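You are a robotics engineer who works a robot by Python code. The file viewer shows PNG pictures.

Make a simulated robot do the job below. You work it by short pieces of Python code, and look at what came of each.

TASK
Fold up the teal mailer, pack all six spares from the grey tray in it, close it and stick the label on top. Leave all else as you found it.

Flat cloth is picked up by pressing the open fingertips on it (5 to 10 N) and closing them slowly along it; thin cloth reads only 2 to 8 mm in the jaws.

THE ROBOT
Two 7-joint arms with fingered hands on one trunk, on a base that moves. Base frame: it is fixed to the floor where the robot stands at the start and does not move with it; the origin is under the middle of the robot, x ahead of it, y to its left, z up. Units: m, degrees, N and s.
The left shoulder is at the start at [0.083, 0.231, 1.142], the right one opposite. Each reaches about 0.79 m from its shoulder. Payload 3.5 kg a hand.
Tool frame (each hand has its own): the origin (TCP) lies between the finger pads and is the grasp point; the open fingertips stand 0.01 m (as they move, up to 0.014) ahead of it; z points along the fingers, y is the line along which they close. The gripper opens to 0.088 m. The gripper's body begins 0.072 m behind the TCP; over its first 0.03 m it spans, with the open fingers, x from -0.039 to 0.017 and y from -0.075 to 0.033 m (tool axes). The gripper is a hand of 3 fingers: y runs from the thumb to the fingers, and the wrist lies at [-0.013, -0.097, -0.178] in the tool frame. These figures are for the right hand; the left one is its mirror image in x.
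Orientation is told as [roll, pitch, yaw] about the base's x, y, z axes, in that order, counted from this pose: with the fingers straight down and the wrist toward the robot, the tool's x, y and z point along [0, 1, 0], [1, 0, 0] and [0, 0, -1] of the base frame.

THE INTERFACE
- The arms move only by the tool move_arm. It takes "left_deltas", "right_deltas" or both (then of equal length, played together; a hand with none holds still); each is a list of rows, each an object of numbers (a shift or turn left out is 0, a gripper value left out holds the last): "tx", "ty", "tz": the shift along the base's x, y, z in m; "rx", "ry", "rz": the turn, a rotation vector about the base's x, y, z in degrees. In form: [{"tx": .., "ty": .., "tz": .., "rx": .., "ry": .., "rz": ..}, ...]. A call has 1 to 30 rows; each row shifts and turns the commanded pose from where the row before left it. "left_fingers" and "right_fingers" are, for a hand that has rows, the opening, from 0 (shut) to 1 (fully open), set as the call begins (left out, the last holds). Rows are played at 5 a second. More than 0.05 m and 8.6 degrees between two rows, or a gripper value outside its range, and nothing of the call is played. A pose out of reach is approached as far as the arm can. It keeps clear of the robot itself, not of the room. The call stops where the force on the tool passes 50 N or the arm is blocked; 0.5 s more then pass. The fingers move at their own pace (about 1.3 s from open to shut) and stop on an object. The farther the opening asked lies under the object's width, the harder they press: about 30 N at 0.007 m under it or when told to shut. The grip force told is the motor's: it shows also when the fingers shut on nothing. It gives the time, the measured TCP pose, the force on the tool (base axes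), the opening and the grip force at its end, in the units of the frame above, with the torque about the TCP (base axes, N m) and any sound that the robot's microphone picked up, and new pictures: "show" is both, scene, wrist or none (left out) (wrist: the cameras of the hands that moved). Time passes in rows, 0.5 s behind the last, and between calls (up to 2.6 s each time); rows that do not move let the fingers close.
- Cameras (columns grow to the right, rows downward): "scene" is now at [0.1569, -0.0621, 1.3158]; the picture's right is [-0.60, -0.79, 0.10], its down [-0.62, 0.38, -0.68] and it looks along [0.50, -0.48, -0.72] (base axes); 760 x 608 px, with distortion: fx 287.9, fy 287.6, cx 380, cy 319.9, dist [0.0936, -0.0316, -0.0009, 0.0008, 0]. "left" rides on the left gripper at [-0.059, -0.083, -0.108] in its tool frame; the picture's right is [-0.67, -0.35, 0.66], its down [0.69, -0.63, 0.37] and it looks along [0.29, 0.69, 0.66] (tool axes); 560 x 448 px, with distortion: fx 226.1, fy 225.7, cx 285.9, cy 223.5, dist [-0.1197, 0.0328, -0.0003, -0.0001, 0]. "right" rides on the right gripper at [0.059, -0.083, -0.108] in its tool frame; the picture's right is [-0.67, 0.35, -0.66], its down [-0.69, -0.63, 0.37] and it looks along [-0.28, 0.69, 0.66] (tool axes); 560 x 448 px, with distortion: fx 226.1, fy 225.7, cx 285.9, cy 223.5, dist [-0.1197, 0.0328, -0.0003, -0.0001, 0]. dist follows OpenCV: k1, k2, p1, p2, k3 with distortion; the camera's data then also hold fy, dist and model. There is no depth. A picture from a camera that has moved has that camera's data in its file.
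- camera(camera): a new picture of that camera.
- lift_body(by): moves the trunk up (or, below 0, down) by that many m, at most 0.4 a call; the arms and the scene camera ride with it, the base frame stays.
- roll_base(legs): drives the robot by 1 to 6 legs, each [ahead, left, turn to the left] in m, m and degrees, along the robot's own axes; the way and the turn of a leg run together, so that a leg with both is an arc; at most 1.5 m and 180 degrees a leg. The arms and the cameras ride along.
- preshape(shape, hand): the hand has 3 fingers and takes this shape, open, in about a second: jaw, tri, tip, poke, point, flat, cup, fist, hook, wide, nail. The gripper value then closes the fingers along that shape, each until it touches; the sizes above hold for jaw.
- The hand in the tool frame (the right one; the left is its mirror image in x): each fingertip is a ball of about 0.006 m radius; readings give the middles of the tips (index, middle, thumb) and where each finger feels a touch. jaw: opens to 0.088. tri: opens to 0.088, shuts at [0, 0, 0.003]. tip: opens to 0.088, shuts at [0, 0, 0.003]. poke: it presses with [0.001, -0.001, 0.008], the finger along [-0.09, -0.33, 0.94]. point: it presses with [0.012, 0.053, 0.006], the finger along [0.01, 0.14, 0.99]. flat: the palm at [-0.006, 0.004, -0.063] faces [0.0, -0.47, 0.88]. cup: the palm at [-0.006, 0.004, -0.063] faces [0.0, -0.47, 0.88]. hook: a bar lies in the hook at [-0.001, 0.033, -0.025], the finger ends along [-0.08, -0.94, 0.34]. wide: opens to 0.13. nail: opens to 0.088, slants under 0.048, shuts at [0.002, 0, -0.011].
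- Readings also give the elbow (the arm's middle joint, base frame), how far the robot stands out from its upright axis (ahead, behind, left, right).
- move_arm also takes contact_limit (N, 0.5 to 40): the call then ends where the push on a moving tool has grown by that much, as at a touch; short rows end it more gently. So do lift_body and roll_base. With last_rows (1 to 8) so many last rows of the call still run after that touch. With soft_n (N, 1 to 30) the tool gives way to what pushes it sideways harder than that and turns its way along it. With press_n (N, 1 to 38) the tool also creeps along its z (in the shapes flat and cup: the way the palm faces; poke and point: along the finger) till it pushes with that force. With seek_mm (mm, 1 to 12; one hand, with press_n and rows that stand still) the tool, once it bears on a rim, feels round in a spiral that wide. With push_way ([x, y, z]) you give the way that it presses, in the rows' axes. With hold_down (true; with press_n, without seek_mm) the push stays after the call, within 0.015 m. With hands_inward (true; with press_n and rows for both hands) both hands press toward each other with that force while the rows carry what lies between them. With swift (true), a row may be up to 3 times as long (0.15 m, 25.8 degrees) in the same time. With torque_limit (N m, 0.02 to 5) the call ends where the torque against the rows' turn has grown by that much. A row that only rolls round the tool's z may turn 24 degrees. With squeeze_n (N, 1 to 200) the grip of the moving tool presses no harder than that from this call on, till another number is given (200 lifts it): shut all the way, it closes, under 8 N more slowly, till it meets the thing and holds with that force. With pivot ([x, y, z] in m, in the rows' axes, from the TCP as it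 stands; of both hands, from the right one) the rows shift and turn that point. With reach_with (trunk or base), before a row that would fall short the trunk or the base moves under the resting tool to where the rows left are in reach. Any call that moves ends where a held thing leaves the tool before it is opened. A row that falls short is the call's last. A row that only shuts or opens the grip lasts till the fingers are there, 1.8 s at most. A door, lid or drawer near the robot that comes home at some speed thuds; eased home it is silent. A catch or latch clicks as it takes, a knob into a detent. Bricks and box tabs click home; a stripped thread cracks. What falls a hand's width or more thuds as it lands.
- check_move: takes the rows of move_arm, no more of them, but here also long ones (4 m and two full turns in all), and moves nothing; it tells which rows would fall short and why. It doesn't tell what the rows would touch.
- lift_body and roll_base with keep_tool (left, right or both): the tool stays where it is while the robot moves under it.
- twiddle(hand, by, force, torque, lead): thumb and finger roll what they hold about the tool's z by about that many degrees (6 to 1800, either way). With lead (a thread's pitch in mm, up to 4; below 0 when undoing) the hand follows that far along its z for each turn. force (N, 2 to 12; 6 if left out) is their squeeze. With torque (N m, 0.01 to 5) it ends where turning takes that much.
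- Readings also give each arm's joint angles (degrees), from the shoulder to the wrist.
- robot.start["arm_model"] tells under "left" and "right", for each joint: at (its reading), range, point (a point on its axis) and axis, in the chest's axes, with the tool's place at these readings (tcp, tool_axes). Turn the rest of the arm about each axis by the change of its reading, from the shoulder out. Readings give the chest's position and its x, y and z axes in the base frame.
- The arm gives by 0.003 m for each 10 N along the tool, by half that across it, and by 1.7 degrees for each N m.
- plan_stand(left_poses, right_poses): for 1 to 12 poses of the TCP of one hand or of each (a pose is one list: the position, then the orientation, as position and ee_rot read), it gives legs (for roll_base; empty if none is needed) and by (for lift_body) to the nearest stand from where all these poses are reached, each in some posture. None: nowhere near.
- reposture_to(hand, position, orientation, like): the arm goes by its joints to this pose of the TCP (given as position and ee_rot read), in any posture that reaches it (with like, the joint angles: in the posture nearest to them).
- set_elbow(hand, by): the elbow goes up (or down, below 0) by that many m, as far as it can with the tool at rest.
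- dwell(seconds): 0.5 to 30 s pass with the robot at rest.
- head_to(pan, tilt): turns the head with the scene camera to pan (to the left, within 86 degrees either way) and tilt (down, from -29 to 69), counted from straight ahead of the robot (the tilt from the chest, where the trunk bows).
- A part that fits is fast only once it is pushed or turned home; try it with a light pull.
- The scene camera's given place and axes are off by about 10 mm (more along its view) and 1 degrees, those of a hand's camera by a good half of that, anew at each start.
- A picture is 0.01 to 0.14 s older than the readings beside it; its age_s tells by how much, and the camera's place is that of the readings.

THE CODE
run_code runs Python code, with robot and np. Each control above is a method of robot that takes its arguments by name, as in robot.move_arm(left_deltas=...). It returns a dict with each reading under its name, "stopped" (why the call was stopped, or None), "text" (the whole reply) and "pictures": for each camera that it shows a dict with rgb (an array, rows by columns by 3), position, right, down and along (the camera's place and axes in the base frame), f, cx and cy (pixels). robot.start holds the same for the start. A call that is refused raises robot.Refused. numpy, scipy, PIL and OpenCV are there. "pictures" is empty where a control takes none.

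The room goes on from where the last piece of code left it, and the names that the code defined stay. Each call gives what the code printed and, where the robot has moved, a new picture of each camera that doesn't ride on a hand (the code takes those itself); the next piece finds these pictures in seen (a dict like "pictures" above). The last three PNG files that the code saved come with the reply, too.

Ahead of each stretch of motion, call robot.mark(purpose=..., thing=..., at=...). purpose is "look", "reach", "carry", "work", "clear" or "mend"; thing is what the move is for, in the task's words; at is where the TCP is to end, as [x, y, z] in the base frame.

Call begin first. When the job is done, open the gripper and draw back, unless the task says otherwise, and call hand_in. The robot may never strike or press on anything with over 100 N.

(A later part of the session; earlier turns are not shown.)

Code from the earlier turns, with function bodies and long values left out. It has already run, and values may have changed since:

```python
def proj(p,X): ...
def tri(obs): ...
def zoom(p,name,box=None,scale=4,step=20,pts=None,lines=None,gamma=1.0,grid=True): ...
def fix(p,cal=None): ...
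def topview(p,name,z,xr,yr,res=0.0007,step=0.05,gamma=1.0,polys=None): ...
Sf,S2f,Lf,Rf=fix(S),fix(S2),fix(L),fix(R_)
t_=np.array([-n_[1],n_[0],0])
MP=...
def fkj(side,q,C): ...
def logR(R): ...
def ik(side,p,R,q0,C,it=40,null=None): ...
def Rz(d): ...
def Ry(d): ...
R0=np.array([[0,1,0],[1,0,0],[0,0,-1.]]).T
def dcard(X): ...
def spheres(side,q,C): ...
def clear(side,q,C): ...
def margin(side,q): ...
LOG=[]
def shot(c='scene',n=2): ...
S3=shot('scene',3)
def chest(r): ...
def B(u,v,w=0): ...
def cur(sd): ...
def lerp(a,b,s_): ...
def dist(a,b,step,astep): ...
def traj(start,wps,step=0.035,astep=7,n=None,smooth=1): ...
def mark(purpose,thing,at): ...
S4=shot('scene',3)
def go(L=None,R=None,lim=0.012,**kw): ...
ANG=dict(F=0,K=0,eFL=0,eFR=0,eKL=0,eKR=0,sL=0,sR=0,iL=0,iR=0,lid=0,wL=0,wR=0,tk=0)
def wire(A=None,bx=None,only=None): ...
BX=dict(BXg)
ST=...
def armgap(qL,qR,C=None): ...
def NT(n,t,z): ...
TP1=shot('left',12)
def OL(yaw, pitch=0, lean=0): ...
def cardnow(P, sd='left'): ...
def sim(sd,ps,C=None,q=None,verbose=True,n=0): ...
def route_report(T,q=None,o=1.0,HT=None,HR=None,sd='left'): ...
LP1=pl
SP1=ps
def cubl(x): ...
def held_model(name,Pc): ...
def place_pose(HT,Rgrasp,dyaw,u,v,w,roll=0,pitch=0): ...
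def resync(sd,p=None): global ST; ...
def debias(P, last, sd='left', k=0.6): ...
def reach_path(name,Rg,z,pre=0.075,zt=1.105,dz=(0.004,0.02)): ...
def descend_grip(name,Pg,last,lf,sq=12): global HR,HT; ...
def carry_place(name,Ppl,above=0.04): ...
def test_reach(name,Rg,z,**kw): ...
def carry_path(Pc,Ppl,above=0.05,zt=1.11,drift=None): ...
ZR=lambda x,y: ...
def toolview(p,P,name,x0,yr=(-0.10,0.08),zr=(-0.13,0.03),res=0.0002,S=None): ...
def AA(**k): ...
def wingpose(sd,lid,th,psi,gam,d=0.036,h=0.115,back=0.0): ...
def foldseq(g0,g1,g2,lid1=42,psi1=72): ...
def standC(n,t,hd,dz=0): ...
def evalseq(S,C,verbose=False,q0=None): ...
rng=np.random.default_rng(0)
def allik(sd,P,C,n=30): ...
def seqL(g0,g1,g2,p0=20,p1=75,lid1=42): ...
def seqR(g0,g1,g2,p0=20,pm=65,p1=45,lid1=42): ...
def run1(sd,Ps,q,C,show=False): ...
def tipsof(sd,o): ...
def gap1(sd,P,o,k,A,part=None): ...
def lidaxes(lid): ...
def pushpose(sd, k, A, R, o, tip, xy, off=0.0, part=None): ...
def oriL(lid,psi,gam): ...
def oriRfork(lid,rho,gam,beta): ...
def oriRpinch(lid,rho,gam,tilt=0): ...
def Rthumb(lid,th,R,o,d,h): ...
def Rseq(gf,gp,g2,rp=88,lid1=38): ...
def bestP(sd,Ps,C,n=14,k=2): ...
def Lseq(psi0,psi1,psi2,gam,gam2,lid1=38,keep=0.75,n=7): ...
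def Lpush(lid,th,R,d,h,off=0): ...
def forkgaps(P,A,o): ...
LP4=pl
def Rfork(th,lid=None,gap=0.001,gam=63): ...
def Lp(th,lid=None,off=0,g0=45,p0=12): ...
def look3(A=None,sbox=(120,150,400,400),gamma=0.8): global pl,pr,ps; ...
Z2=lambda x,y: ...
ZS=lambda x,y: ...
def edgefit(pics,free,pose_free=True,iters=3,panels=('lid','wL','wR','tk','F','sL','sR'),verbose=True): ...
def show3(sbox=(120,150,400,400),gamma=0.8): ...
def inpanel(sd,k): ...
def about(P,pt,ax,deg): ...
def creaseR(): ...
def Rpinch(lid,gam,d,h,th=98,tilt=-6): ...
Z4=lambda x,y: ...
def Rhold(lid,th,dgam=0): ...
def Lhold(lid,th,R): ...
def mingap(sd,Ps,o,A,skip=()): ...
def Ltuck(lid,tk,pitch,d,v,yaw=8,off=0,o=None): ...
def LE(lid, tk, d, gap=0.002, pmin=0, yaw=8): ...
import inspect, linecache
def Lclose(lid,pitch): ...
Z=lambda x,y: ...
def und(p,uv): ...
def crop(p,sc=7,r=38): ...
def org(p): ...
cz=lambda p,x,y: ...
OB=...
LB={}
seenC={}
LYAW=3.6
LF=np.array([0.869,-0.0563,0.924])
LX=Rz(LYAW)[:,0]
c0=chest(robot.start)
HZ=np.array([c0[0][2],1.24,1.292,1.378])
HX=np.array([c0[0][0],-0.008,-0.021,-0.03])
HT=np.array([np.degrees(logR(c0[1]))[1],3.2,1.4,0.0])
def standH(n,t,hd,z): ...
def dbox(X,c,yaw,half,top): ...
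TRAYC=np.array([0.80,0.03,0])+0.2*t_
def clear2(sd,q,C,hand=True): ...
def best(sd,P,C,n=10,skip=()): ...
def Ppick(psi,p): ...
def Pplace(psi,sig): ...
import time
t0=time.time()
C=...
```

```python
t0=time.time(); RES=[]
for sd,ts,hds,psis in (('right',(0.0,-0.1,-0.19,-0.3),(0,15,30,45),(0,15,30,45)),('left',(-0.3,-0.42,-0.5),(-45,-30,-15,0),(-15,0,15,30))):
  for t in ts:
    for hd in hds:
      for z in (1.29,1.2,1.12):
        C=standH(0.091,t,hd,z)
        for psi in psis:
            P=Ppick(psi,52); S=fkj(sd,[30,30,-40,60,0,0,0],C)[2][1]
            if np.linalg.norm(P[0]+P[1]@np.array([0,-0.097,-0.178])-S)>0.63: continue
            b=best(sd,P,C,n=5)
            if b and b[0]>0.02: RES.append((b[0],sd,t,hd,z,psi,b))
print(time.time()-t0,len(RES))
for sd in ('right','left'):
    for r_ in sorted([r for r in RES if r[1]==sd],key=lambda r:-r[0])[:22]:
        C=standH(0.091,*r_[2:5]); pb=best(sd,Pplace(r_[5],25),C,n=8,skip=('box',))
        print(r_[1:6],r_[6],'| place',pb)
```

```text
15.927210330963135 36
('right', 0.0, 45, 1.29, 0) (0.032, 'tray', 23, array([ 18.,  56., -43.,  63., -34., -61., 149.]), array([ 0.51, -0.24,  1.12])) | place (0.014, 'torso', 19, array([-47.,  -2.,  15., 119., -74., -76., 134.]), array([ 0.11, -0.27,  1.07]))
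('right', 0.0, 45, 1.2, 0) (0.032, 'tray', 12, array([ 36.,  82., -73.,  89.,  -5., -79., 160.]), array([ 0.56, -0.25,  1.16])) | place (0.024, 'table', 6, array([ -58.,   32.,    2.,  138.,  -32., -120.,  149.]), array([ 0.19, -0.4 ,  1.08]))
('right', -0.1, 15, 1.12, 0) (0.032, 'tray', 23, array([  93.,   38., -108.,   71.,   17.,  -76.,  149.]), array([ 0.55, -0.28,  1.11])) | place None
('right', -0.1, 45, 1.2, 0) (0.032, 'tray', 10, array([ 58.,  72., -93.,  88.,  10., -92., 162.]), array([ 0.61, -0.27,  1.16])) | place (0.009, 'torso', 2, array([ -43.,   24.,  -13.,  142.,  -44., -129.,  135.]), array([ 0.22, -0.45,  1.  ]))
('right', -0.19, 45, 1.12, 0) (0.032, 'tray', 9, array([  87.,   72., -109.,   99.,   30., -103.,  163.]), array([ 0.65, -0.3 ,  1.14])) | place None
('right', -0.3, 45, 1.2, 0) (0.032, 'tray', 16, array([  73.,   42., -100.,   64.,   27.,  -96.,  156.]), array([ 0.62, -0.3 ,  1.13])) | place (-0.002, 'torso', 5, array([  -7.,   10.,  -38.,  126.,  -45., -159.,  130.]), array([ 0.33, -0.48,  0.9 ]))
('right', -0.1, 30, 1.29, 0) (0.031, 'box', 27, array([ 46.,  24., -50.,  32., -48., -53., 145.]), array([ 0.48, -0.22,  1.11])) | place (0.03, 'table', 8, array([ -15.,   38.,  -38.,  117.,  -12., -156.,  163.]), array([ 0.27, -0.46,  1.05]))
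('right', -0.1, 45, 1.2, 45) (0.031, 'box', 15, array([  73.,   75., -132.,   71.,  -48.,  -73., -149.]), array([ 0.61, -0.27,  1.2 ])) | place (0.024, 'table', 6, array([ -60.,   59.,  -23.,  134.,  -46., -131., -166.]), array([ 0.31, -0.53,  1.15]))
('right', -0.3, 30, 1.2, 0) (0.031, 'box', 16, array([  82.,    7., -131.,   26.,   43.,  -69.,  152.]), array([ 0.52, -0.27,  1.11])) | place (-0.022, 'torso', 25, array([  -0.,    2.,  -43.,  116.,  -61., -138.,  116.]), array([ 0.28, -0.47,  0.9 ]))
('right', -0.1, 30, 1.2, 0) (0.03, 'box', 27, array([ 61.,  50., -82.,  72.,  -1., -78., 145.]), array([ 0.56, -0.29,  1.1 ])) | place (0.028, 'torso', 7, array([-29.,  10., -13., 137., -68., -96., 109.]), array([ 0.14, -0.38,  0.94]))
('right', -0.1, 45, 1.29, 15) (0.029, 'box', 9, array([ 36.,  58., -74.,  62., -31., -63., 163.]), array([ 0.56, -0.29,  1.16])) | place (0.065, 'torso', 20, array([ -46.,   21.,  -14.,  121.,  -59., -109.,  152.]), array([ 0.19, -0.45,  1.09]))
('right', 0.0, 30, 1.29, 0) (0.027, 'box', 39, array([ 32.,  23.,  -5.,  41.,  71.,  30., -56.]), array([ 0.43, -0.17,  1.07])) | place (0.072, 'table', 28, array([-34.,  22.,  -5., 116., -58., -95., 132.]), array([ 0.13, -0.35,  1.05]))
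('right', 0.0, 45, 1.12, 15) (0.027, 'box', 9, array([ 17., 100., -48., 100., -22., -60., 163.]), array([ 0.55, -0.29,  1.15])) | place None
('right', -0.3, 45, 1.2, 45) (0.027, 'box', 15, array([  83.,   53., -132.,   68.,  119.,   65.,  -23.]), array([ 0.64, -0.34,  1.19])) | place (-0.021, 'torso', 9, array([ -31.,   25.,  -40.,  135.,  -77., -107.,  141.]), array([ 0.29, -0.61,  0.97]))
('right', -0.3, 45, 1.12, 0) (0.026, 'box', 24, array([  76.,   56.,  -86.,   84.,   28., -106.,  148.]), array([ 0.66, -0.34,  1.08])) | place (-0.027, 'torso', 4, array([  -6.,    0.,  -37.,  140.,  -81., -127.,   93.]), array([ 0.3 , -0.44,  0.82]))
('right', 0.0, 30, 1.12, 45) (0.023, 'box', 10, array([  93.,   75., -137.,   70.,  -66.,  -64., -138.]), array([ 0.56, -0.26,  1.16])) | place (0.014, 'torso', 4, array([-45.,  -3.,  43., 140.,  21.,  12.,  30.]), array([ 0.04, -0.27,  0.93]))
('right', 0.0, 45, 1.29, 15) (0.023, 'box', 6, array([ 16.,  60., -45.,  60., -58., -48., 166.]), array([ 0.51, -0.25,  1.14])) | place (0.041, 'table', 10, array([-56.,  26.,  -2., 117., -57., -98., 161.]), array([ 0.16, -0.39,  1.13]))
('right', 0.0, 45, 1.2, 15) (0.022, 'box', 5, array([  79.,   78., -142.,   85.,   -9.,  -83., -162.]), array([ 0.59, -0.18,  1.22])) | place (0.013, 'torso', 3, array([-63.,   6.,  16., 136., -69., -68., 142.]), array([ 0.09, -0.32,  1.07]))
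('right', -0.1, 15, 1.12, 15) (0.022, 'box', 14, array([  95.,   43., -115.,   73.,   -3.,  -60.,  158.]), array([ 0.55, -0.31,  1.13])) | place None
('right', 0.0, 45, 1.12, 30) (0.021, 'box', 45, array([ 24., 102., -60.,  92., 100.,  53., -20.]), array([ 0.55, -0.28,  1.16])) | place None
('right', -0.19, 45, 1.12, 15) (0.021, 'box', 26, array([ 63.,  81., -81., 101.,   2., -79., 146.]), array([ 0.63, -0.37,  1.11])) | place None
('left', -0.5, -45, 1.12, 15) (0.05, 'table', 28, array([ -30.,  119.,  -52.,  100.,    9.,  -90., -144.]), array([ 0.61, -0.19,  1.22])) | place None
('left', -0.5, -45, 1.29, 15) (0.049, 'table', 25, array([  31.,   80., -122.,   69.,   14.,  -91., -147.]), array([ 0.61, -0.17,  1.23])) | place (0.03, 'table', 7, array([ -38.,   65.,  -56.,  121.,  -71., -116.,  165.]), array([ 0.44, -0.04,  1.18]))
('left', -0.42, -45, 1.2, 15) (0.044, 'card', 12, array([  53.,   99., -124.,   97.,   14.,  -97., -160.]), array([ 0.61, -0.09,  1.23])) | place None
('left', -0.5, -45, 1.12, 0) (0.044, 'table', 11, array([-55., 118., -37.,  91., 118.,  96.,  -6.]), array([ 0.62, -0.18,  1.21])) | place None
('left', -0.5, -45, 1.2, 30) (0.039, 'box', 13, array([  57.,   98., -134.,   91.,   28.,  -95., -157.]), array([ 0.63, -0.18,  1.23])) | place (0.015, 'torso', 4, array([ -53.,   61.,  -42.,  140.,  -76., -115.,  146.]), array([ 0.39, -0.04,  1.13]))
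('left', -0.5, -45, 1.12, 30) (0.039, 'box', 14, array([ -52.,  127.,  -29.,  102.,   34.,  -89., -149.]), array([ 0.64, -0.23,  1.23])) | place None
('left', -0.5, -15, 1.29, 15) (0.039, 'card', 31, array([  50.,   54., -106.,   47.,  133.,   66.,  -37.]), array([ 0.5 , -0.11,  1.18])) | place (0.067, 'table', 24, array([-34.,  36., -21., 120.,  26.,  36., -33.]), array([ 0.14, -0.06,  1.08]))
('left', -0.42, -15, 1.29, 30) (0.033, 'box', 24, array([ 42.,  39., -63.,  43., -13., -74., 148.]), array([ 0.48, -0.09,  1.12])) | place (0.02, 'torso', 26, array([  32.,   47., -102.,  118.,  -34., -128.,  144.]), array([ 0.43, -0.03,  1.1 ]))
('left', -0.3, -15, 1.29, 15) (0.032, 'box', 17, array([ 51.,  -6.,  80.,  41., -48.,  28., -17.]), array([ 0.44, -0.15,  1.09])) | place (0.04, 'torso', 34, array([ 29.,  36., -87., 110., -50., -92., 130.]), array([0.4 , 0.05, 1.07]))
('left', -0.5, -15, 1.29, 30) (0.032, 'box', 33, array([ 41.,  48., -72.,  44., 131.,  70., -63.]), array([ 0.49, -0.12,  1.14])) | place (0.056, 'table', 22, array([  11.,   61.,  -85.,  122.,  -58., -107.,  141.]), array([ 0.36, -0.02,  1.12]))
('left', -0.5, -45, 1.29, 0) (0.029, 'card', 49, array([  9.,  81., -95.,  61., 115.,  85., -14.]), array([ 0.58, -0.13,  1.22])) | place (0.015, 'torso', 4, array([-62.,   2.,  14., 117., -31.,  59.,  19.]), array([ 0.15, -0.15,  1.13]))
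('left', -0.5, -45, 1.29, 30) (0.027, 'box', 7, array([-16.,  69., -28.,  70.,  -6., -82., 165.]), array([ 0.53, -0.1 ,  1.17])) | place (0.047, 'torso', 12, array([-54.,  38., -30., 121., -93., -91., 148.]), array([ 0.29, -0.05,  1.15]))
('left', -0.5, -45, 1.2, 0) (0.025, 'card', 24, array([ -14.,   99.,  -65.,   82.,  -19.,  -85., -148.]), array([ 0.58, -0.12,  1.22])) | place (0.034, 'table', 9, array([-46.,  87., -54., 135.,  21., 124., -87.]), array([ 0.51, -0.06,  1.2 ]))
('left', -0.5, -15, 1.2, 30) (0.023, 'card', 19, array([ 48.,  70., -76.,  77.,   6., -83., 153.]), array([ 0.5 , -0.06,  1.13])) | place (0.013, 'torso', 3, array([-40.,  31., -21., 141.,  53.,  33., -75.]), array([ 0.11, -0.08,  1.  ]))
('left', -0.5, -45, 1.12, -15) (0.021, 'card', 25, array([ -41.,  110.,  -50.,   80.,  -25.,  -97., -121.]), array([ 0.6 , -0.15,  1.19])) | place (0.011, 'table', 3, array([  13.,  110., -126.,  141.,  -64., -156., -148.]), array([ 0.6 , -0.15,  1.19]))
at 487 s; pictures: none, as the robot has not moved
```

```python
FL180=np.diag([-1.,-1,1])
def PpickB(psi,tau): return (LF+0.012*LX,Rz(LYAW+psi)@Ry(tau)@Ry(-90)@R0@FL180)
def PplaceB(psi,sig):
    Q=Rz(BX['psi'])@Ry(sig); return (B(0.058,-0.02,0.086)-0.104*Q[:,0],Q@Rz(psi)@Ry(-90)@R0@FL180)
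for z in (1.292,1.24):
  C=standH(0.091,-0.19,-33.4,z)
  for psi in (-60,-45,-30,-15,0,15):
    for tau in (0,15,30): print(z,psi,tau,best('left',PpickB(psi,tau),C,n=14))
    print('    place',best('left',PplaceB(psi,20),C,n=14))
```

```text
1.292 -60 0 (0.025, 'card', 11, array([  62.,   57., -136.,   41., -100.,  -50.,   67.]), array([0.57, 0.07, 1.22]))
1.292 -60 15 (0.05, 'card', 35, array([  61.,   64., -112.,   46.,   -2.,   35.,  -97.]), array([0.57, 0.09, 1.24]))
1.292 -60 30 (0.069, 'card', 18, array([  71.,   58., -129.,   42.,  -17.,   43.,  -78.]), array([0.58, 0.05, 1.26]))
    place (0.021, 'box', 23, array([  86.,   55., -124.,  105.,    7.,   15., -101.]), array([0.58, 0.01, 1.32]))
1.292 -45 0 (0.024, 'card', 30, array([  60.,   65., -117.,   59.,  -91.,  -25.,   37.]), array([0.56, 0.1 , 1.24]))
1.292 -45 15 (0.053, 'card', 19, array([  71.,   64., -128.,   60.,   33.,   15., -101.]), array([0.57, 0.08, 1.28]))
1.292 -45 30 (0.073, 'card', 18, array([  75.,   61., -129.,   52.,  -27.,   30.,  -47.]), array([0.58, 0.06, 1.28]))
    place (0.027, 'box', 25, array([  86.,   56., -122.,  114.,   12.,  -10.,  -84.]), array([0.58, 0.01, 1.32]))
1.292 -30 0 (0.007, 'card', 15, array([ 52.,  68., -96.,  69., 149.,  18., 132.]), array([0.55, 0.12, 1.23]))
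1.292 -30 15 (0.04, 'card', 15, array([  76.,   63., -132.,   67.,  -18.,   -4.,  -25.]), array([0.58, 0.07, 1.29]))
1.292 -30 30 (0.06, 'card', 42, array([  66.,   65., -105.,   58.,  -80.,   33.,    2.]), array([0.57, 0.08, 1.27]))
    place (0.032, 'box', 23, array([  60.,   58.,  -88.,  121.,   48.,  -47., -105.]), array([0.57, 0.06, 1.23]))
1.292 -15 0 (-0.006, 'card', 19, array([  71.,   59., -128.,   72.,    5.,  -37.,  -22.]), array([0.58, 0.06, 1.26]))
1.292 -15 15 (0.033, 'card', 10, array([  80.,   58., -137.,   69.,   34.,  -16.,  -53.]), array([0.58, 0.04, 1.29]))
1.292 -15 30 (0.063, 'card', 18, array([  78.,   59., -129.,   60.,  120.,  -26., -138.]), array([0.58, 0.04, 1.29]))
    place (0.036, 'box', 21, array([  88.,   46., -118.,  123.,   36.,  -56.,  -54.]), array([ 0.58, -0.04,  1.32]))
1.292 0 0 (0.035, 'card', 15, array([ 51.,  -8.,  86.,  70., -13., -34., 157.]), array([ 0.44, -0.15,  1.09]))
1.292 0 15 (0.025, 'card', 23, array([  69.,   60., -112.,   68., -141.,   39.,   91.]), array([0.58, 0.06, 1.26]))
1.292 0 30 (0.061, 'card', 31, array([  74.,   58., -116.,   57.,  104.,  -39., -109.]), array([0.58, 0.04, 1.27]))
    place (0.038, 'box', 24, array([  11.,   10.,  -34.,  120.,   35., -114., -112.]), array([0.35, 0.01, 1.  ]))
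1.292 15 0 (0.046, 'card', 19, array([  42.,   -4.,   58.,   61.,  -45.,  -42., -138.]), array([ 0.43, -0.11,  1.07]))
1.292 15 15 (0.048, 'card', 22, array([  76.,   51., -125.,   60.,   75.,  -44.,  -58.]), array([0.58, 0.  , 1.27]))
1.292 15 30 (0.064, 'card', 16, array([  79.,   49., -131.,   51.,  -82.,   40.,   62.]), array([ 0.58, -0.01,  1.28]))
    place (0.036, 'box', 28, array([  80.,   32., -104.,  116.,   69.,  -99.,  -31.]), array([ 0.56, -0.1 ,  1.26]))
1.24 -60 0 (0.03, 'tray', 29, array([  61.,   74., -108.,   60., -135.,  -34.,   69.]), array([0.56, 0.13, 1.21]))
1.24 -60 15 (0.05, 'card', 50, array([ 61.,  76., -97.,  62., -29.,  31., -77.]), array([0.56, 0.13, 1.23]))
1.24 -60 30 (0.07, 'tray', 26, array([  79.,   71., -121.,   58.,  -37.,   41.,  -64.]), array([0.58, 0.09, 1.26]))
    place (0.021, 'box', 30, array([  89.,   65., -115.,  114.,  -37.,   15.,  -57.]), array([0.59, 0.04, 1.29]))
1.24 -45 0 (0.019, 'card', 17, array([  56.,   78.,  -96.,   74.,   71.,   10., -155.]), array([0.55, 0.15, 1.22]))
1.24 -45 15 (0.054, 'tray', 16, array([  82.,   74., -131.,   73.,   19.,   11.,  -88.]), array([0.58, 0.1 , 1.27]))
1.24 -45 30 (0.04, 'card', 28, array([ 80.,  15., 119.,  66., -35., -83., 119.]), array([ 0.56, -0.13,  1.18]))
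    place (0.027, 'box', 21, array([  93.,   63., -119.,  123.,   42.,  -13., -109.]), array([0.59, 0.03, 1.3 ]))
1.24 -30 0 (0.016, 'card', 5, array([  85.,   68., -142.,   81.,  -29.,  -31.,    0.]), array([0.59, 0.07, 1.27]))
1.24 -30 15 (0.042, 'card', 13, array([  86.,   72., -134.,   79.,   28.,   -7.,  -73.]), array([0.58, 0.09, 1.28]))
1.24 -30 30 (0.062, 'card', 37, array([  77.,   74., -110.,   71.,  -84.,   35.,    8.]), array([0.58, 0.1 , 1.26]))
    place (0.032, 'box', 14, array([  66.,   63.,  -84.,  130.,   56.,  -53., -103.]), array([0.59, 0.07, 1.21]))
1.24 -15 0 (-0.004, 'card', 47, array([  63.,   74., -100.,   85.,   17.,  -40.,  -52.]), array([0.57, 0.12, 1.22]))
1.24 -15 15 (0.029, 'card', 22, array([  83.,   71., -125.,   82.,   50.,  -26.,  -76.]), array([0.58, 0.08, 1.27]))
1.24 -15 30 (0.062, 'card', 25, array([ 82.,   6., 117.,  72., -42., -70., 147.]), array([ 0.53, -0.17,  1.18]))
    place (0.036, 'box', 12, array([  86.,   54., -105.,  132.,   49.,  -65.,  -65.]), array([ 0.6 , -0.01,  1.26]))
1.24 0 0 (0.017, 'card', 4, array([ 49., -11.,  75.,  83., -10., -49., 168.]), array([ 0.43, -0.16,  1.03]))
1.24 0 15 (0.029, 'card', 7, array([ 67.,  -7.,  95.,  80., -25., -61., 165.]), array([ 0.47, -0.19,  1.1 ]))
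1.24 0 30 (0.065, 'card', 21, array([  87.,   65., -126.,   70.,  105.,  -39., -104.]), array([0.59, 0.05, 1.28]))
    place (0.038, 'box', 10, array([ 121.,   24., -137.,  129.,   47.,  -56.,  -16.]), array([ 0.51, -0.18,  1.39]))
1.24 15 0 (0.032, 'card', 10, array([  87.,   52., -137.,   76.,   57.,  -57.,  -26.]), array([ 0.6 , -0.01,  1.26]))
1.24 15 15 (0.035, 'card', 27, array([  80.,   62., -115.,   74., -137.,   55.,   93.]), array([0.59, 0.04, 1.25]))
1.24 15 30 (0.051, 'card', 41, array([  78.,   64., -106.,   65., -112.,   57.,   64.]), array([0.59, 0.05, 1.25]))
    place (0.036, 'box', 14, array([  24.,    9.,  -41.,  123.,   53., -150.,  -71.]), array([ 0.4 , -0.04,  0.97]))
at 487 s; pictures: none, as the robot has not moved
```

```python
PL=cur('left'); C=chest(ST); q0=np.array(ST['left_joint angles'],float)
def jpath(qa,qb,n,sd='left'): 
    return [tuple(fkj(sd,qa+(qb-qa)*s,C)[:2]) for s in np.linspace(0,1,n+1)[1:]]
def follow(Ps,q,sd='left',show=False,skip=()):
    w={}; mg=99; dq=0; em=0; m6=999
    for P in Ps:
        q1,e=ik(sd,*P,q,C); dq=max(dq,np.abs(q1-q).max()); q=q1; em=max(em,e); mg=min(mg,margin(sd,q)); m6=min(m6,abs(q[5])); c=clear2(sd,q,C)
        for k,v in c.items(): w[k]=min(w.get(k,9),v)
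        if show: print('  ',P[0].round(3),q.round(0),fkj(sd,q,C)[2][3].round(2),{k:round(float(c[k]),3) for k in ('card','box','torso')})
    return q,dict(err=round(float(em),4),mg=round(float(mg)),dq=round(float(dq)),m6=round(float(m6)),**{k:round(float(w[k]),3) for k in ('card','box','torso','tray')})
P1=(PL[0]+[0,0,0.04],PL[1]); q1,_=follow(traj(PL,[P1],step=0.01),q0)
for psi in (-20,-10,0,10):
  for tau in (22,30,36):
    Pg=PpickB(psi,tau); Ppre=(Pg[0]-0.05*Pg[1][:,2],Pg[1])
    qb,e=ik('left',*Ppre,np.array([76,55,-118,65,80,-40,-90.]),C,it=80)
    T=jpath(q1,qb,30); qa,r1=follow(T,q1); qg,r2=follow(traj(Ppre,[Pg],step=0.01),qa)
    Pup=(Pg[0]-0.03*LX+[0,0,0.09],Pg[1]); Pp=PplaceB(psi,20)
    qp,r3=follow(traj(Pg,[Pup,(Pp[0]+[0.03,0,0.05],Pp[1]),Pp],step=0.025,astep=4),qg)
    print(psi,tau,qb.round(0),r1,'\n      g',qg.round(0),r2['card'],r2['mg'],' p',qp.round(0),r3)
```

```text
-20 22 [  77.   72. -122.   83.   61.  -23.  -94.] {'err': 0.0, 'mg': 6, 'dq': 7, 'm6': 14, 'card': 0.027, 'box': 0.01, 'torso': 0.167, 'tray': 0.082} 
      g [  80.   58. -138.   64.   99.   -9. -125.] 0.04 2  p [  83.   51. -114.  123.   34.  -50.  -65.] {'err': 0.0002, 'mg': 2, 'dq': 13, 'm6': 7, 'card': 0.06, 'box': 0.035, 'torso': 0.157, 'tray': 0.096}
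-20 30 [  78.   72. -119.   78.   96.  -29. -125.] {'err': 0.0001, 'mg': 25, 'dq': 8, 'm6': 36, 'card': 0.043, 'box': 0.014, 'torso': 0.168, 'tray': 0.099} 
      g [  65.   63. -100.   58.  106.  -37. -141.] 0.053 31  p [ 68.  54. -97. 123.  42. -57. -81.] {'err': 0.0, 'mg': 20, 'dq': 7, 'm6': 38, 'card': 0.066, 'box': 0.035, 'torso': 0.157, 'tray': 0.105}
-20 36 [  76.   71. -114.   72.  112.  -40. -136.] {'err': 0.0, 'mg': 25, 'dq': 9, 'm6': 50, 'card': 0.052, 'box': 0.019, 'torso': 0.169, 'tray': 0.11} 
      g [  61.   61.  -89.   51.  111.  -51. -146.] 0.053 26  p [ 61.  55. -89. 123.  45. -60. -87.] {'err': 0.0, 'mg': 20, 'dq': 8, 'm6': 50, 'card': 0.067, 'box': 0.035, 'torso': 0.157, 'tray': 0.112}
-10 22 [  78.   69. -121.   83.   62.  -32.  -80.] {'err': 0.0, 'mg': 10, 'dq': 7, 'm6': 24, 'card': 0.034, 'box': 0.012, 'torso': 0.167, 'tray': 0.092} 
      g [  83.   53. -145.   64.   88.  -12.  -97.] 0.04 2  p [  91.   42. -121.  123.   39.  -61.  -47.] {'err': 0.0001, 'mg': 2, 'dq': 7, 'm6': 15, 'card': 0.066, 'box': 0.037, 'torso': 0.138, 'tray': 0.102}
-10 30 [  78.   69. -118.   78.   90.  -36. -106.] {'err': 0.0, 'mg': 25, 'dq': 8, 'm6': 40, 'card': 0.051, 'box': 0.016, 'torso': 0.168, 'tray': 0.107} 
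      g [  68.   61. -105.   58.  102.  -39. -124.] 0.053 38  p [  75.   48. -104.  123.   45.  -69.  -62.] {'err': 0.0, 'mg': 19, 'dq': 7, 'm6': 40, 'card': 0.066, 'box': 0.037, 'torso': 0.138, 'tray': 0.111}
-10 36 [  78.   68. -115.   72.  108.  -43. -120.] {'err': 0.0, 'mg': 25, 'dq': 8, 'm6': 52, 'card': 0.057, 'box': 0.02, 'torso': 0.169, 'tray': 0.118} 
      g [  63.   59.  -92.   51.  109.  -52. -132.] 0.052 40  p [ 68.  49. -96. 123.  47. -73. -68.] {'err': 0.0, 'mg': 19, 'dq': 8, 'm6': 53, 'card': 0.072, 'box': 0.037, 'torso': 0.138, 'tray': 0.118}
0 22 [  79.   65. -121.   81.   68.  -41.  -69.] {'err': 0.0, 'mg': 18, 'dq': 6, 'm6': 36, 'card': 0.045, 'box': 0.01, 'torso': 0.167, 'tray': 0.104} 
      g [  78.   56. -128.   62.   85.  -29.  -87.] 0.048 18  p [  91.   36. -119.  121.   50.  -72.  -37.] {'err': 0.0, 'mg': 15, 'dq': 7, 'm6': 31, 'card': 0.062, 'box': 0.038, 'torso': 0.127, 'tray': 0.11}
0 30 [  79.   66. -117.   76.   90.  -42.  -92.] {'err': 0.0, 'mg': 25, 'dq': 7, 'm6': 46, 'card': 0.056, 'box': 0.016, 'torso': 0.168, 'tray': 0.117} 
      g [  69.   58. -105.   56.  100.  -44. -110.] 0.053 38  p [  80.   41. -107.  122.   53.  -80.  -47.] {'err': 0.0, 'mg': 20, 'dq': 7, 'm6': 46, 'card': 0.067, 'box': 0.038, 'torso': 0.127, 'tray': 0.118}
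0 36 [  79.   65. -115.   71.  107.  -46. -106.] {'err': 0.0, 'mg': 25, 'dq': 8, 'm6': 56, 'card': 0.061, 'box': 0.019, 'torso': 0.168, 'tray': 0.127} 
      g [  64.   57.  -93.   48.  107.  -55. -119.] 0.05 46  p [  74.   43. -100.  122.   53.  -84.  -52.] {'err': 0.0, 'mg': 20, 'dq': 8, 'm6': 56, 'card': 0.071, 'box': 0.038, 'torso': 0.127, 'tray': 0.124}
10 22 [  79.   60. -119.   77.   75.  -48.  -62.] {'err': 0.0, 'mg': 25, 'dq': 6, 'm6': 47, 'card': 0.054, 'box': 0.007, 'torso': 0.167, 'tray': 0.118} 
      g [  74.   54. -118.   58.   86.  -41.  -80.] 0.051 27  p [  91.   31. -116.  118.   62.  -83.  -30.] {'err': 0.0, 'mg': 23, 'dq': 7, 'm6': 44, 'card': 0.063, 'box': 0.037, 'torso': 0.124, 'tray': 0.119}
10 30 [  79.   62. -117.   72.   93.  -48.  -81.] {'err': 0.0, 'mg': 25, 'dq': 7, 'm6': 54, 'card': 0.062, 'box': 0.014, 'torso': 0.168, 'tray': 0.13} 
      g [  68.   55. -102.   52.   99.  -50.  -98.] 0.05 41  p [  83.   34. -109.  118.   63.  -90.  -35.] {'err': 0.0, 'mg': 23, 'dq': 8, 'm6': 52, 'card': 0.07, 'box': 0.037, 'torso': 0.124, 'tray': 0.126}
10 36 [  79.   61. -115.   67.  108.  -51.  -94.] {'err': 0.0, 'mg': 26, 'dq': 7, 'm6': 61, 'card': 0.067, 'box': 0.017, 'torso': 0.169, 'tray': 0.138} 
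      g [  65.   54.  -92.   44.  107.  -59. -108.] 0.049 42  p [  78.   36. -103.  118.   63.  -94.  -38.] {'err': 0.0001, 'mg': 23, 'dq': 9, 'm6': 61, 'card': 0.068, 'box': 0.037, 'torso': 0.124, 'tray': 0.131}
at 487 s; pictures: none, as the robot has not moved
```

```python
TAU=30
Pg=PpickB(0,TAU); Ppre=(Pg[0]-0.06*Pg[1][:,2],Pg[1])
qb,e=ik('left',*Ppre,np.array([80,62,-122,76,88,-40,-88.]),C,it=80); print(qb.round(0),e,fkj('left',qb,C)[2][3].round(3),clear2('left',qb,C))
P1=(PL[0]+[0.002,0.002,0.035],PL[1]); q1,_=follow(traj(PL,[P1],step=0.01),q0)
N=120; T=jpath(q1,qb,N); d0=P1[0]-fkj('left',q1,C)[0]
T=[(P[0]+np.array([0,0,0.075])*np.sin(np.pi*((i+1)/N)**0.75)**1.0,P[1]) for i,P in enumerate(T)]
def resample(start,T,step=0.03,astep=7.8,ease=True):
    W=[start]+T; D=np.cumsum([0]+[max(dist(a,b,step,astep),1e-9) for a,b in zip(W,W[1:])]); n=int(np.ceil(D[-1]))+(2 if ease else 0)
    w=np.ones(n)
    if ease: w[0]=0.4; w[1]=0.75; w[-1]=0.35; w[-2]=0.7
    xs=np.cumsum(w)/w.sum()*D[-1]; out=[]
    for x in xs:
        i=int(np.clip(np.searchsorted(D,x-1e-9)-1,0,len(W)-2)); out.append(lerp(W[i],W[i+1],min(1,(x-D[i])/(D[i+1]-D[i]))))
    return out
TT=resample(P1,T); print(len(TT)); qa,rep=follow(TT,q1,show=True); print(rep)
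print(mingap('left',TT,0.6,ANG))
```

```text
[  82.   66. -122.   79.   89.  -41.  -88.] 2.744586376439034e-05 [0.574 0.065 1.325] {'wall': np.float64(0.6210943596349273), 'card': np.float64(0.06544616729684616), 'table': np.float64(0.11699506552616304), 'back': np.float64(0.23874719792694446), 'box': np.float64(0.1684949955006148), 'tray': np.float64(0.12067572229349996), 'torso': np.float64(0.30849323255472805)}
21
   [ 0.503 -0.319  0.989] [ 77.  47. -93. 120.  66. -86. 119.] [ 0.58 -0.03  1.28] {'card': 0.119, 'box': 0.094, 'torso': 0.164}
   [ 0.513 -0.31   0.996] [ 79.  49. -93. 120.  69. -85. 112.] [ 0.58 -0.02  1.29] {'card': 0.13, 'box': 0.101, 'torso': 0.172}
   [ 0.527 -0.297  1.002] [ 81.  51. -94. 119.  72. -84. 102.] [ 0.58 -0.02  1.3 ] {'card': 0.143, 'box': 0.107, 'torso': 0.179}
   [ 0.541 -0.283  1.006] [ 82.  52. -95. 119.  75. -82.  92.] [ 0.58 -0.01  1.31] {'card': 0.151, 'box': 0.112, 'torso': 0.182}
   [ 0.556 -0.269  1.009] [ 83.  54. -96. 117.  78. -81.  82.] [ 0.58 -0.    1.32] {'card': 0.155, 'box': 0.114, 'torso': 0.187}
   [ 0.571 -0.256  1.011] [ 84.  56. -97. 116.  80. -80.  71.] [0.58 0.   1.33] {'card': 0.156, 'box': 0.115, 'torso': 0.194}
   [ 0.588 -0.242  1.011] [ 84.  57. -97. 115.  82. -79.  60.] [0.58 0.01 1.33] {'card': 0.154, 'box': 0.113, 'torso': 0.204}
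   [ 0.604 -0.227  1.01 ] [ 84.  59. -98. 113.  83. -78.  49.] [0.58 0.02 1.33] {'card': 0.15, 'box': 0.109, 'torso': 0.216}
   [ 0.622 -0.213  1.008] [ 84.  60. -99. 111.  84. -76.  38.] [0.58 0.03 1.33] {'card': 0.145, 'box': 0.104, 'torso': 0.23}
   [ 0.64  -0.199  1.006] [ 83.  62. -99. 109.  85. -75.  27.] [0.58 0.04 1.33] {'card': 0.139, 'box': 0.098, 'torso': 0.247}
   [ 0.658 -0.185  1.002] [  82.   63. -100.  107.   86.  -74.   15.] [0.58 0.04 1.33] {'card': 0.131, 'box': 0.092, 'torso': 0.266}
   [ 0.677 -0.171  0.997] [  81.   64. -100.  104.   86.  -72.    4.] [0.58 0.05 1.33] {'card': 0.11, 'box': 0.085, 'torso': 0.274}
   [ 0.696 -0.157  0.992] [  80.   65. -100.  102.   86.  -70.   -8.] [0.58 0.06 1.32] {'card': 0.089, 'box': 0.078, 'torso': 0.281}
   [ 0.716 -0.143  0.986] [  79.   66. -101.   99.   86.  -68.  -19.] [0.57 0.06 1.32] {'card': 0.071, 'box': 0.077, 'torso': 0.286}
   [ 0.735 -0.129  0.979] [  77.   67. -101.   96.   86.  -66.  -31.] [0.57 0.07 1.32] {'card': 0.06, 'box': 0.081, 'torso': 0.291}
   [ 0.754 -0.116  0.973] [  76.   68. -101.   93.   86.  -63.  -42.] [0.57 0.08 1.31] {'card': 0.06, 'box': 0.09, 'torso': 0.295}
   [ 0.774 -0.102  0.967] [  75.   68. -101.   90.   85.  -60.  -54.] [0.57 0.08 1.31] {'card': 0.07, 'box': 0.105, 'torso': 0.3}
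   [ 0.792 -0.088  0.962] [  73.   69. -101.   87.   85.  -58.  -66.] [0.57 0.09 1.3 ] {'card': 0.065, 'box': 0.124, 'torso': 0.304}
   [ 0.811 -0.074  0.958] [  72.   69. -101.   83.   85.  -55.  -77.] [0.57 0.09 1.3 ] {'card': 0.06, 'box': 0.145, 'torso': 0.308}
   [ 0.823 -0.064  0.955] [  71.   69. -101.   81.   85.  -53.  -85.] [0.57 0.09 1.3 ] {'card': 0.058, 'box': 0.161, 'torso': 0.311}
   [ 0.829 -0.059  0.954] [  70.   70. -101.   80.   85.  -52.  -89.] [0.57 0.09 1.29] {'card': 0.057, 'box': 0.168, 'torso': 0.312}
{'err': 0.0, 'mg': 24, 'dq': 12, 'm6': 52, 'card': 0.057, 'box': 0.077, 'torso': 0.164, 'tray': 0.121}
{}
at 487 s; pictures: none, as the robot has not moved
```

```python
TA=[(PL[0]+[0,0,0.005],PL[1]),(PL[0]+[0.001,0.001,0.017],PL[1]),(PL[0]+[0.003,0.003,0.031],lerp(P1,TT[0],0.4)[1])]+TT[:11]
mark('reach','label',Pg[0])
r=go(L=TA)
ps=shot('scene',4); pr=shot('right',3); pl=shot('left',3)
print('pred',follow(TA,q0)[0].round(0))
zoom(ps,'/tmp/z1.png',box=(0,230,400,430),scale=3,step=40,gamma=0.8)
zoom(pr,'/tmp/z2.png',box=(160,50,400,250),scale=5,step=20,gamma=0.7,lines=[proj(fix(pr),w) for w in wire()])
zoom(pl,'/tmp/z3.png',scale=2,step=40,gamma=0.8)
```

```text
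sim left 14 rows, err 0.000 margin 24 {'wall': 0.431, 'card': 0.091, 'table': 0.145, 'back': 0.385} [  82.   63. -100.  107.   86.  -74.   15.] [0.58 0.04 1.33]
t 490.3 stopped: None
  left [0.6572, -0.1838, 1.0016] [25.3, 39.1, -93.6] F [0.4, -0.8, -0.3] T [-0.03, -0.01, 0.0] gap 0.0759 0.1 jaw
    q [82.4, 63.9, -99.2, 108.4, 85.9, -74.6, 16.2] elb [0.5819, 0.0469, 1.3283] {'wall': 0.515, 'card': 0.128, 'table': 0.181, 'back': 0.381}
  >> left joints allow a turn about the tool's z of: [250.0, -90.0]
    box left [-0.0355  0.1764  0.1496] miss mm [-1.   1.4 -0.1]
pred [  82.   63. -100.  107.   86.  -74.   15.]
at 490 s; pictures: scene, z1.png, z2.png, z3.png
```

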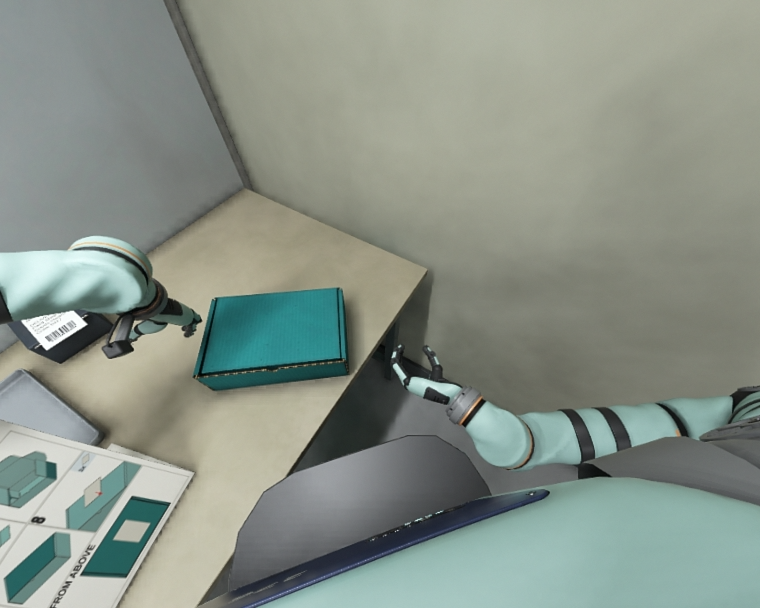

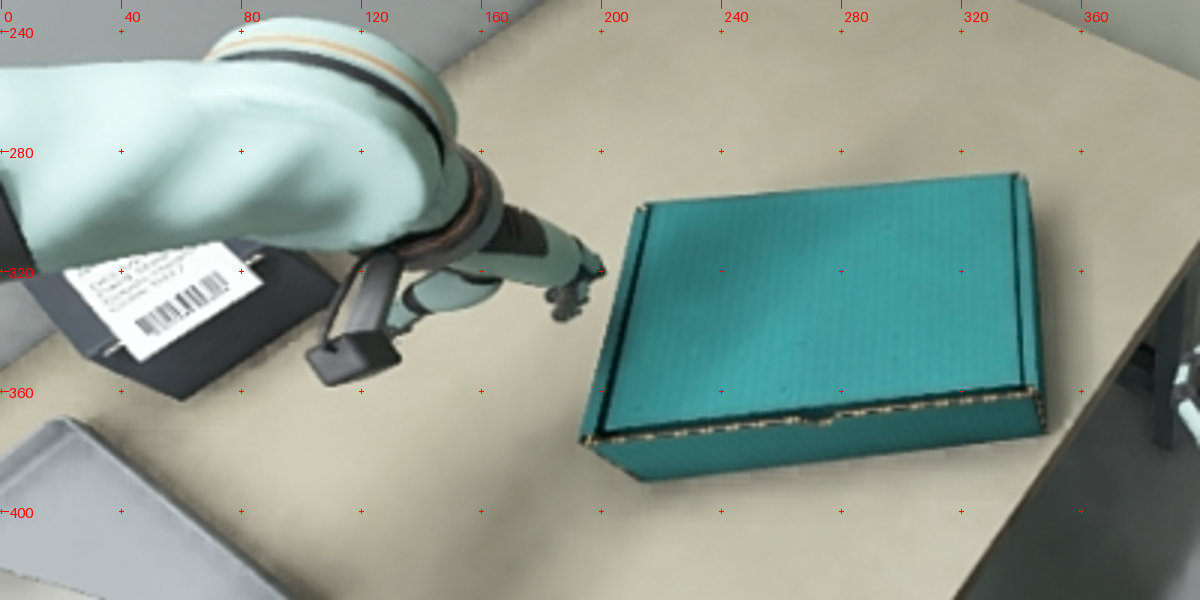

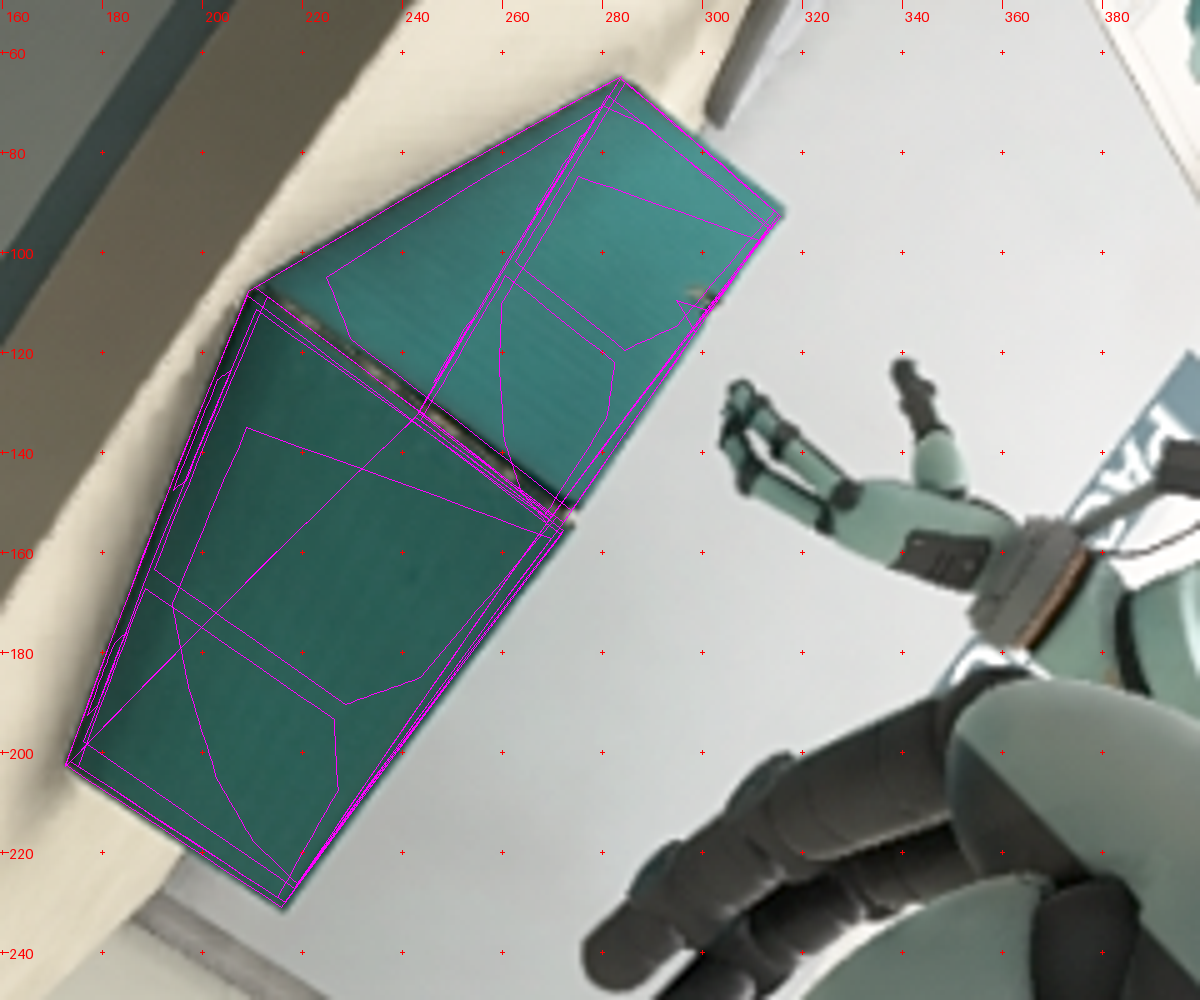

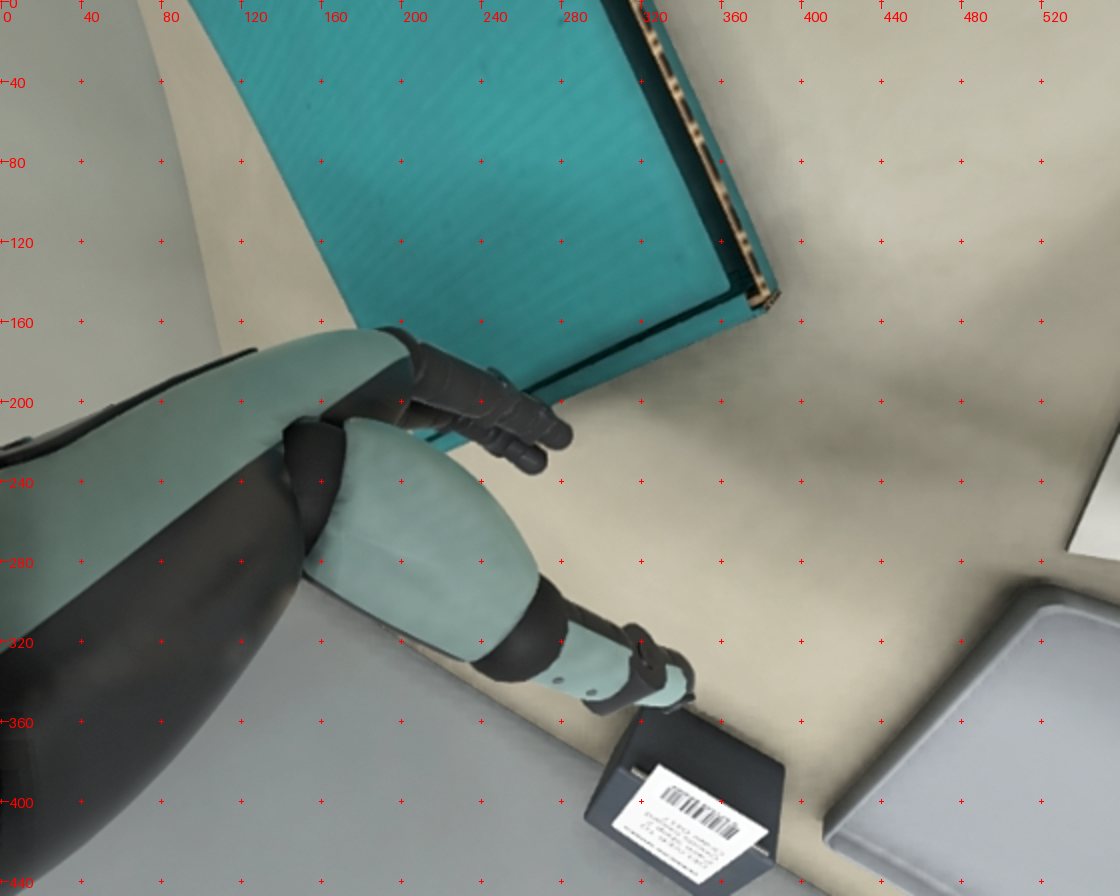

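```python
LP5=pl; SP5=ps
PL=cur('left'); q0=np.array(ST['left_joint angles'],float)
TB=[(P[0]+np.array([0.008,-0.012,0.004])*np.sin(np.pi*(i+1)/10),P[1]) for i,P in enumerate(TT[11:])]
TB=resample(PL,TB); print(len(TB),follow(TB,q0))
r=go(L=TB,lf=0.45)
ps=shot('scene',4); pl=shot('left',4); LP6=pl
LAB=np.array([LB[k] for k in ('FR','BR','BL','FL','FR')])
zoom(pl,'/tmp/z1.png',scale=2,step=40,gamma=0.8,lines=[proj(fix(pl),LAB)])
u=proj(fix(LP5),LAB); zoom(LP5,'/tmp/z2.png',box=(280,345,410,448),scale=8,step=10,gamma=0.8,lines=[u])
zoom(ps,'/tmp/z3.png',box=(0,230,200,400),scale=5,step=20,gamma=0.8,lines=[proj(fix(ps),LAB)])
```

```text
11 (array([ 69.1534,  69.6355, -99.4359,  79.68  ,  84.4096, -52.308 , -89.2292]), {'err': 0.0, 'mg': 38, 'dq': 12, 'm6': 52, 'card': 0.056, 'box': 0.079, 'torso': 0.269, 'tray': 0.121})
sim left 11 rows, err 0.000 margin 38 {'wall': 0.513, 'card': 0.057, 'table': 0.117, 'back': 0.239} [  70.   70. -100.   81.   84.  -53.  -88.] [0.57 0.1  1.29]
t 493.7 stopped: None
  left [0.8306, -0.061, 0.9533] [1.0, 60.2, -175.5] F [0.1, 0.2, -0.3] T [0.01, 0.0, -0.02] gap 0.0388 0.0 jaw
    q [69.5, 70.5, -99.9, 81.2, 83.3, -51.6, -87.9] elb [0.5675, 0.0993, 1.295] {'wall': 0.622, 'card': 0.057, 'table': 0.117, 'back': 0.24}
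  >> left joints allow a turn about the tool's z of: [200.0, -200.0]
    box left [0.0095 0.384  0.1013] miss mm [ 1.5 -2.2 -0.7]
at 494 s; pictures: scene, z1.png, z2.png, z3.png
```

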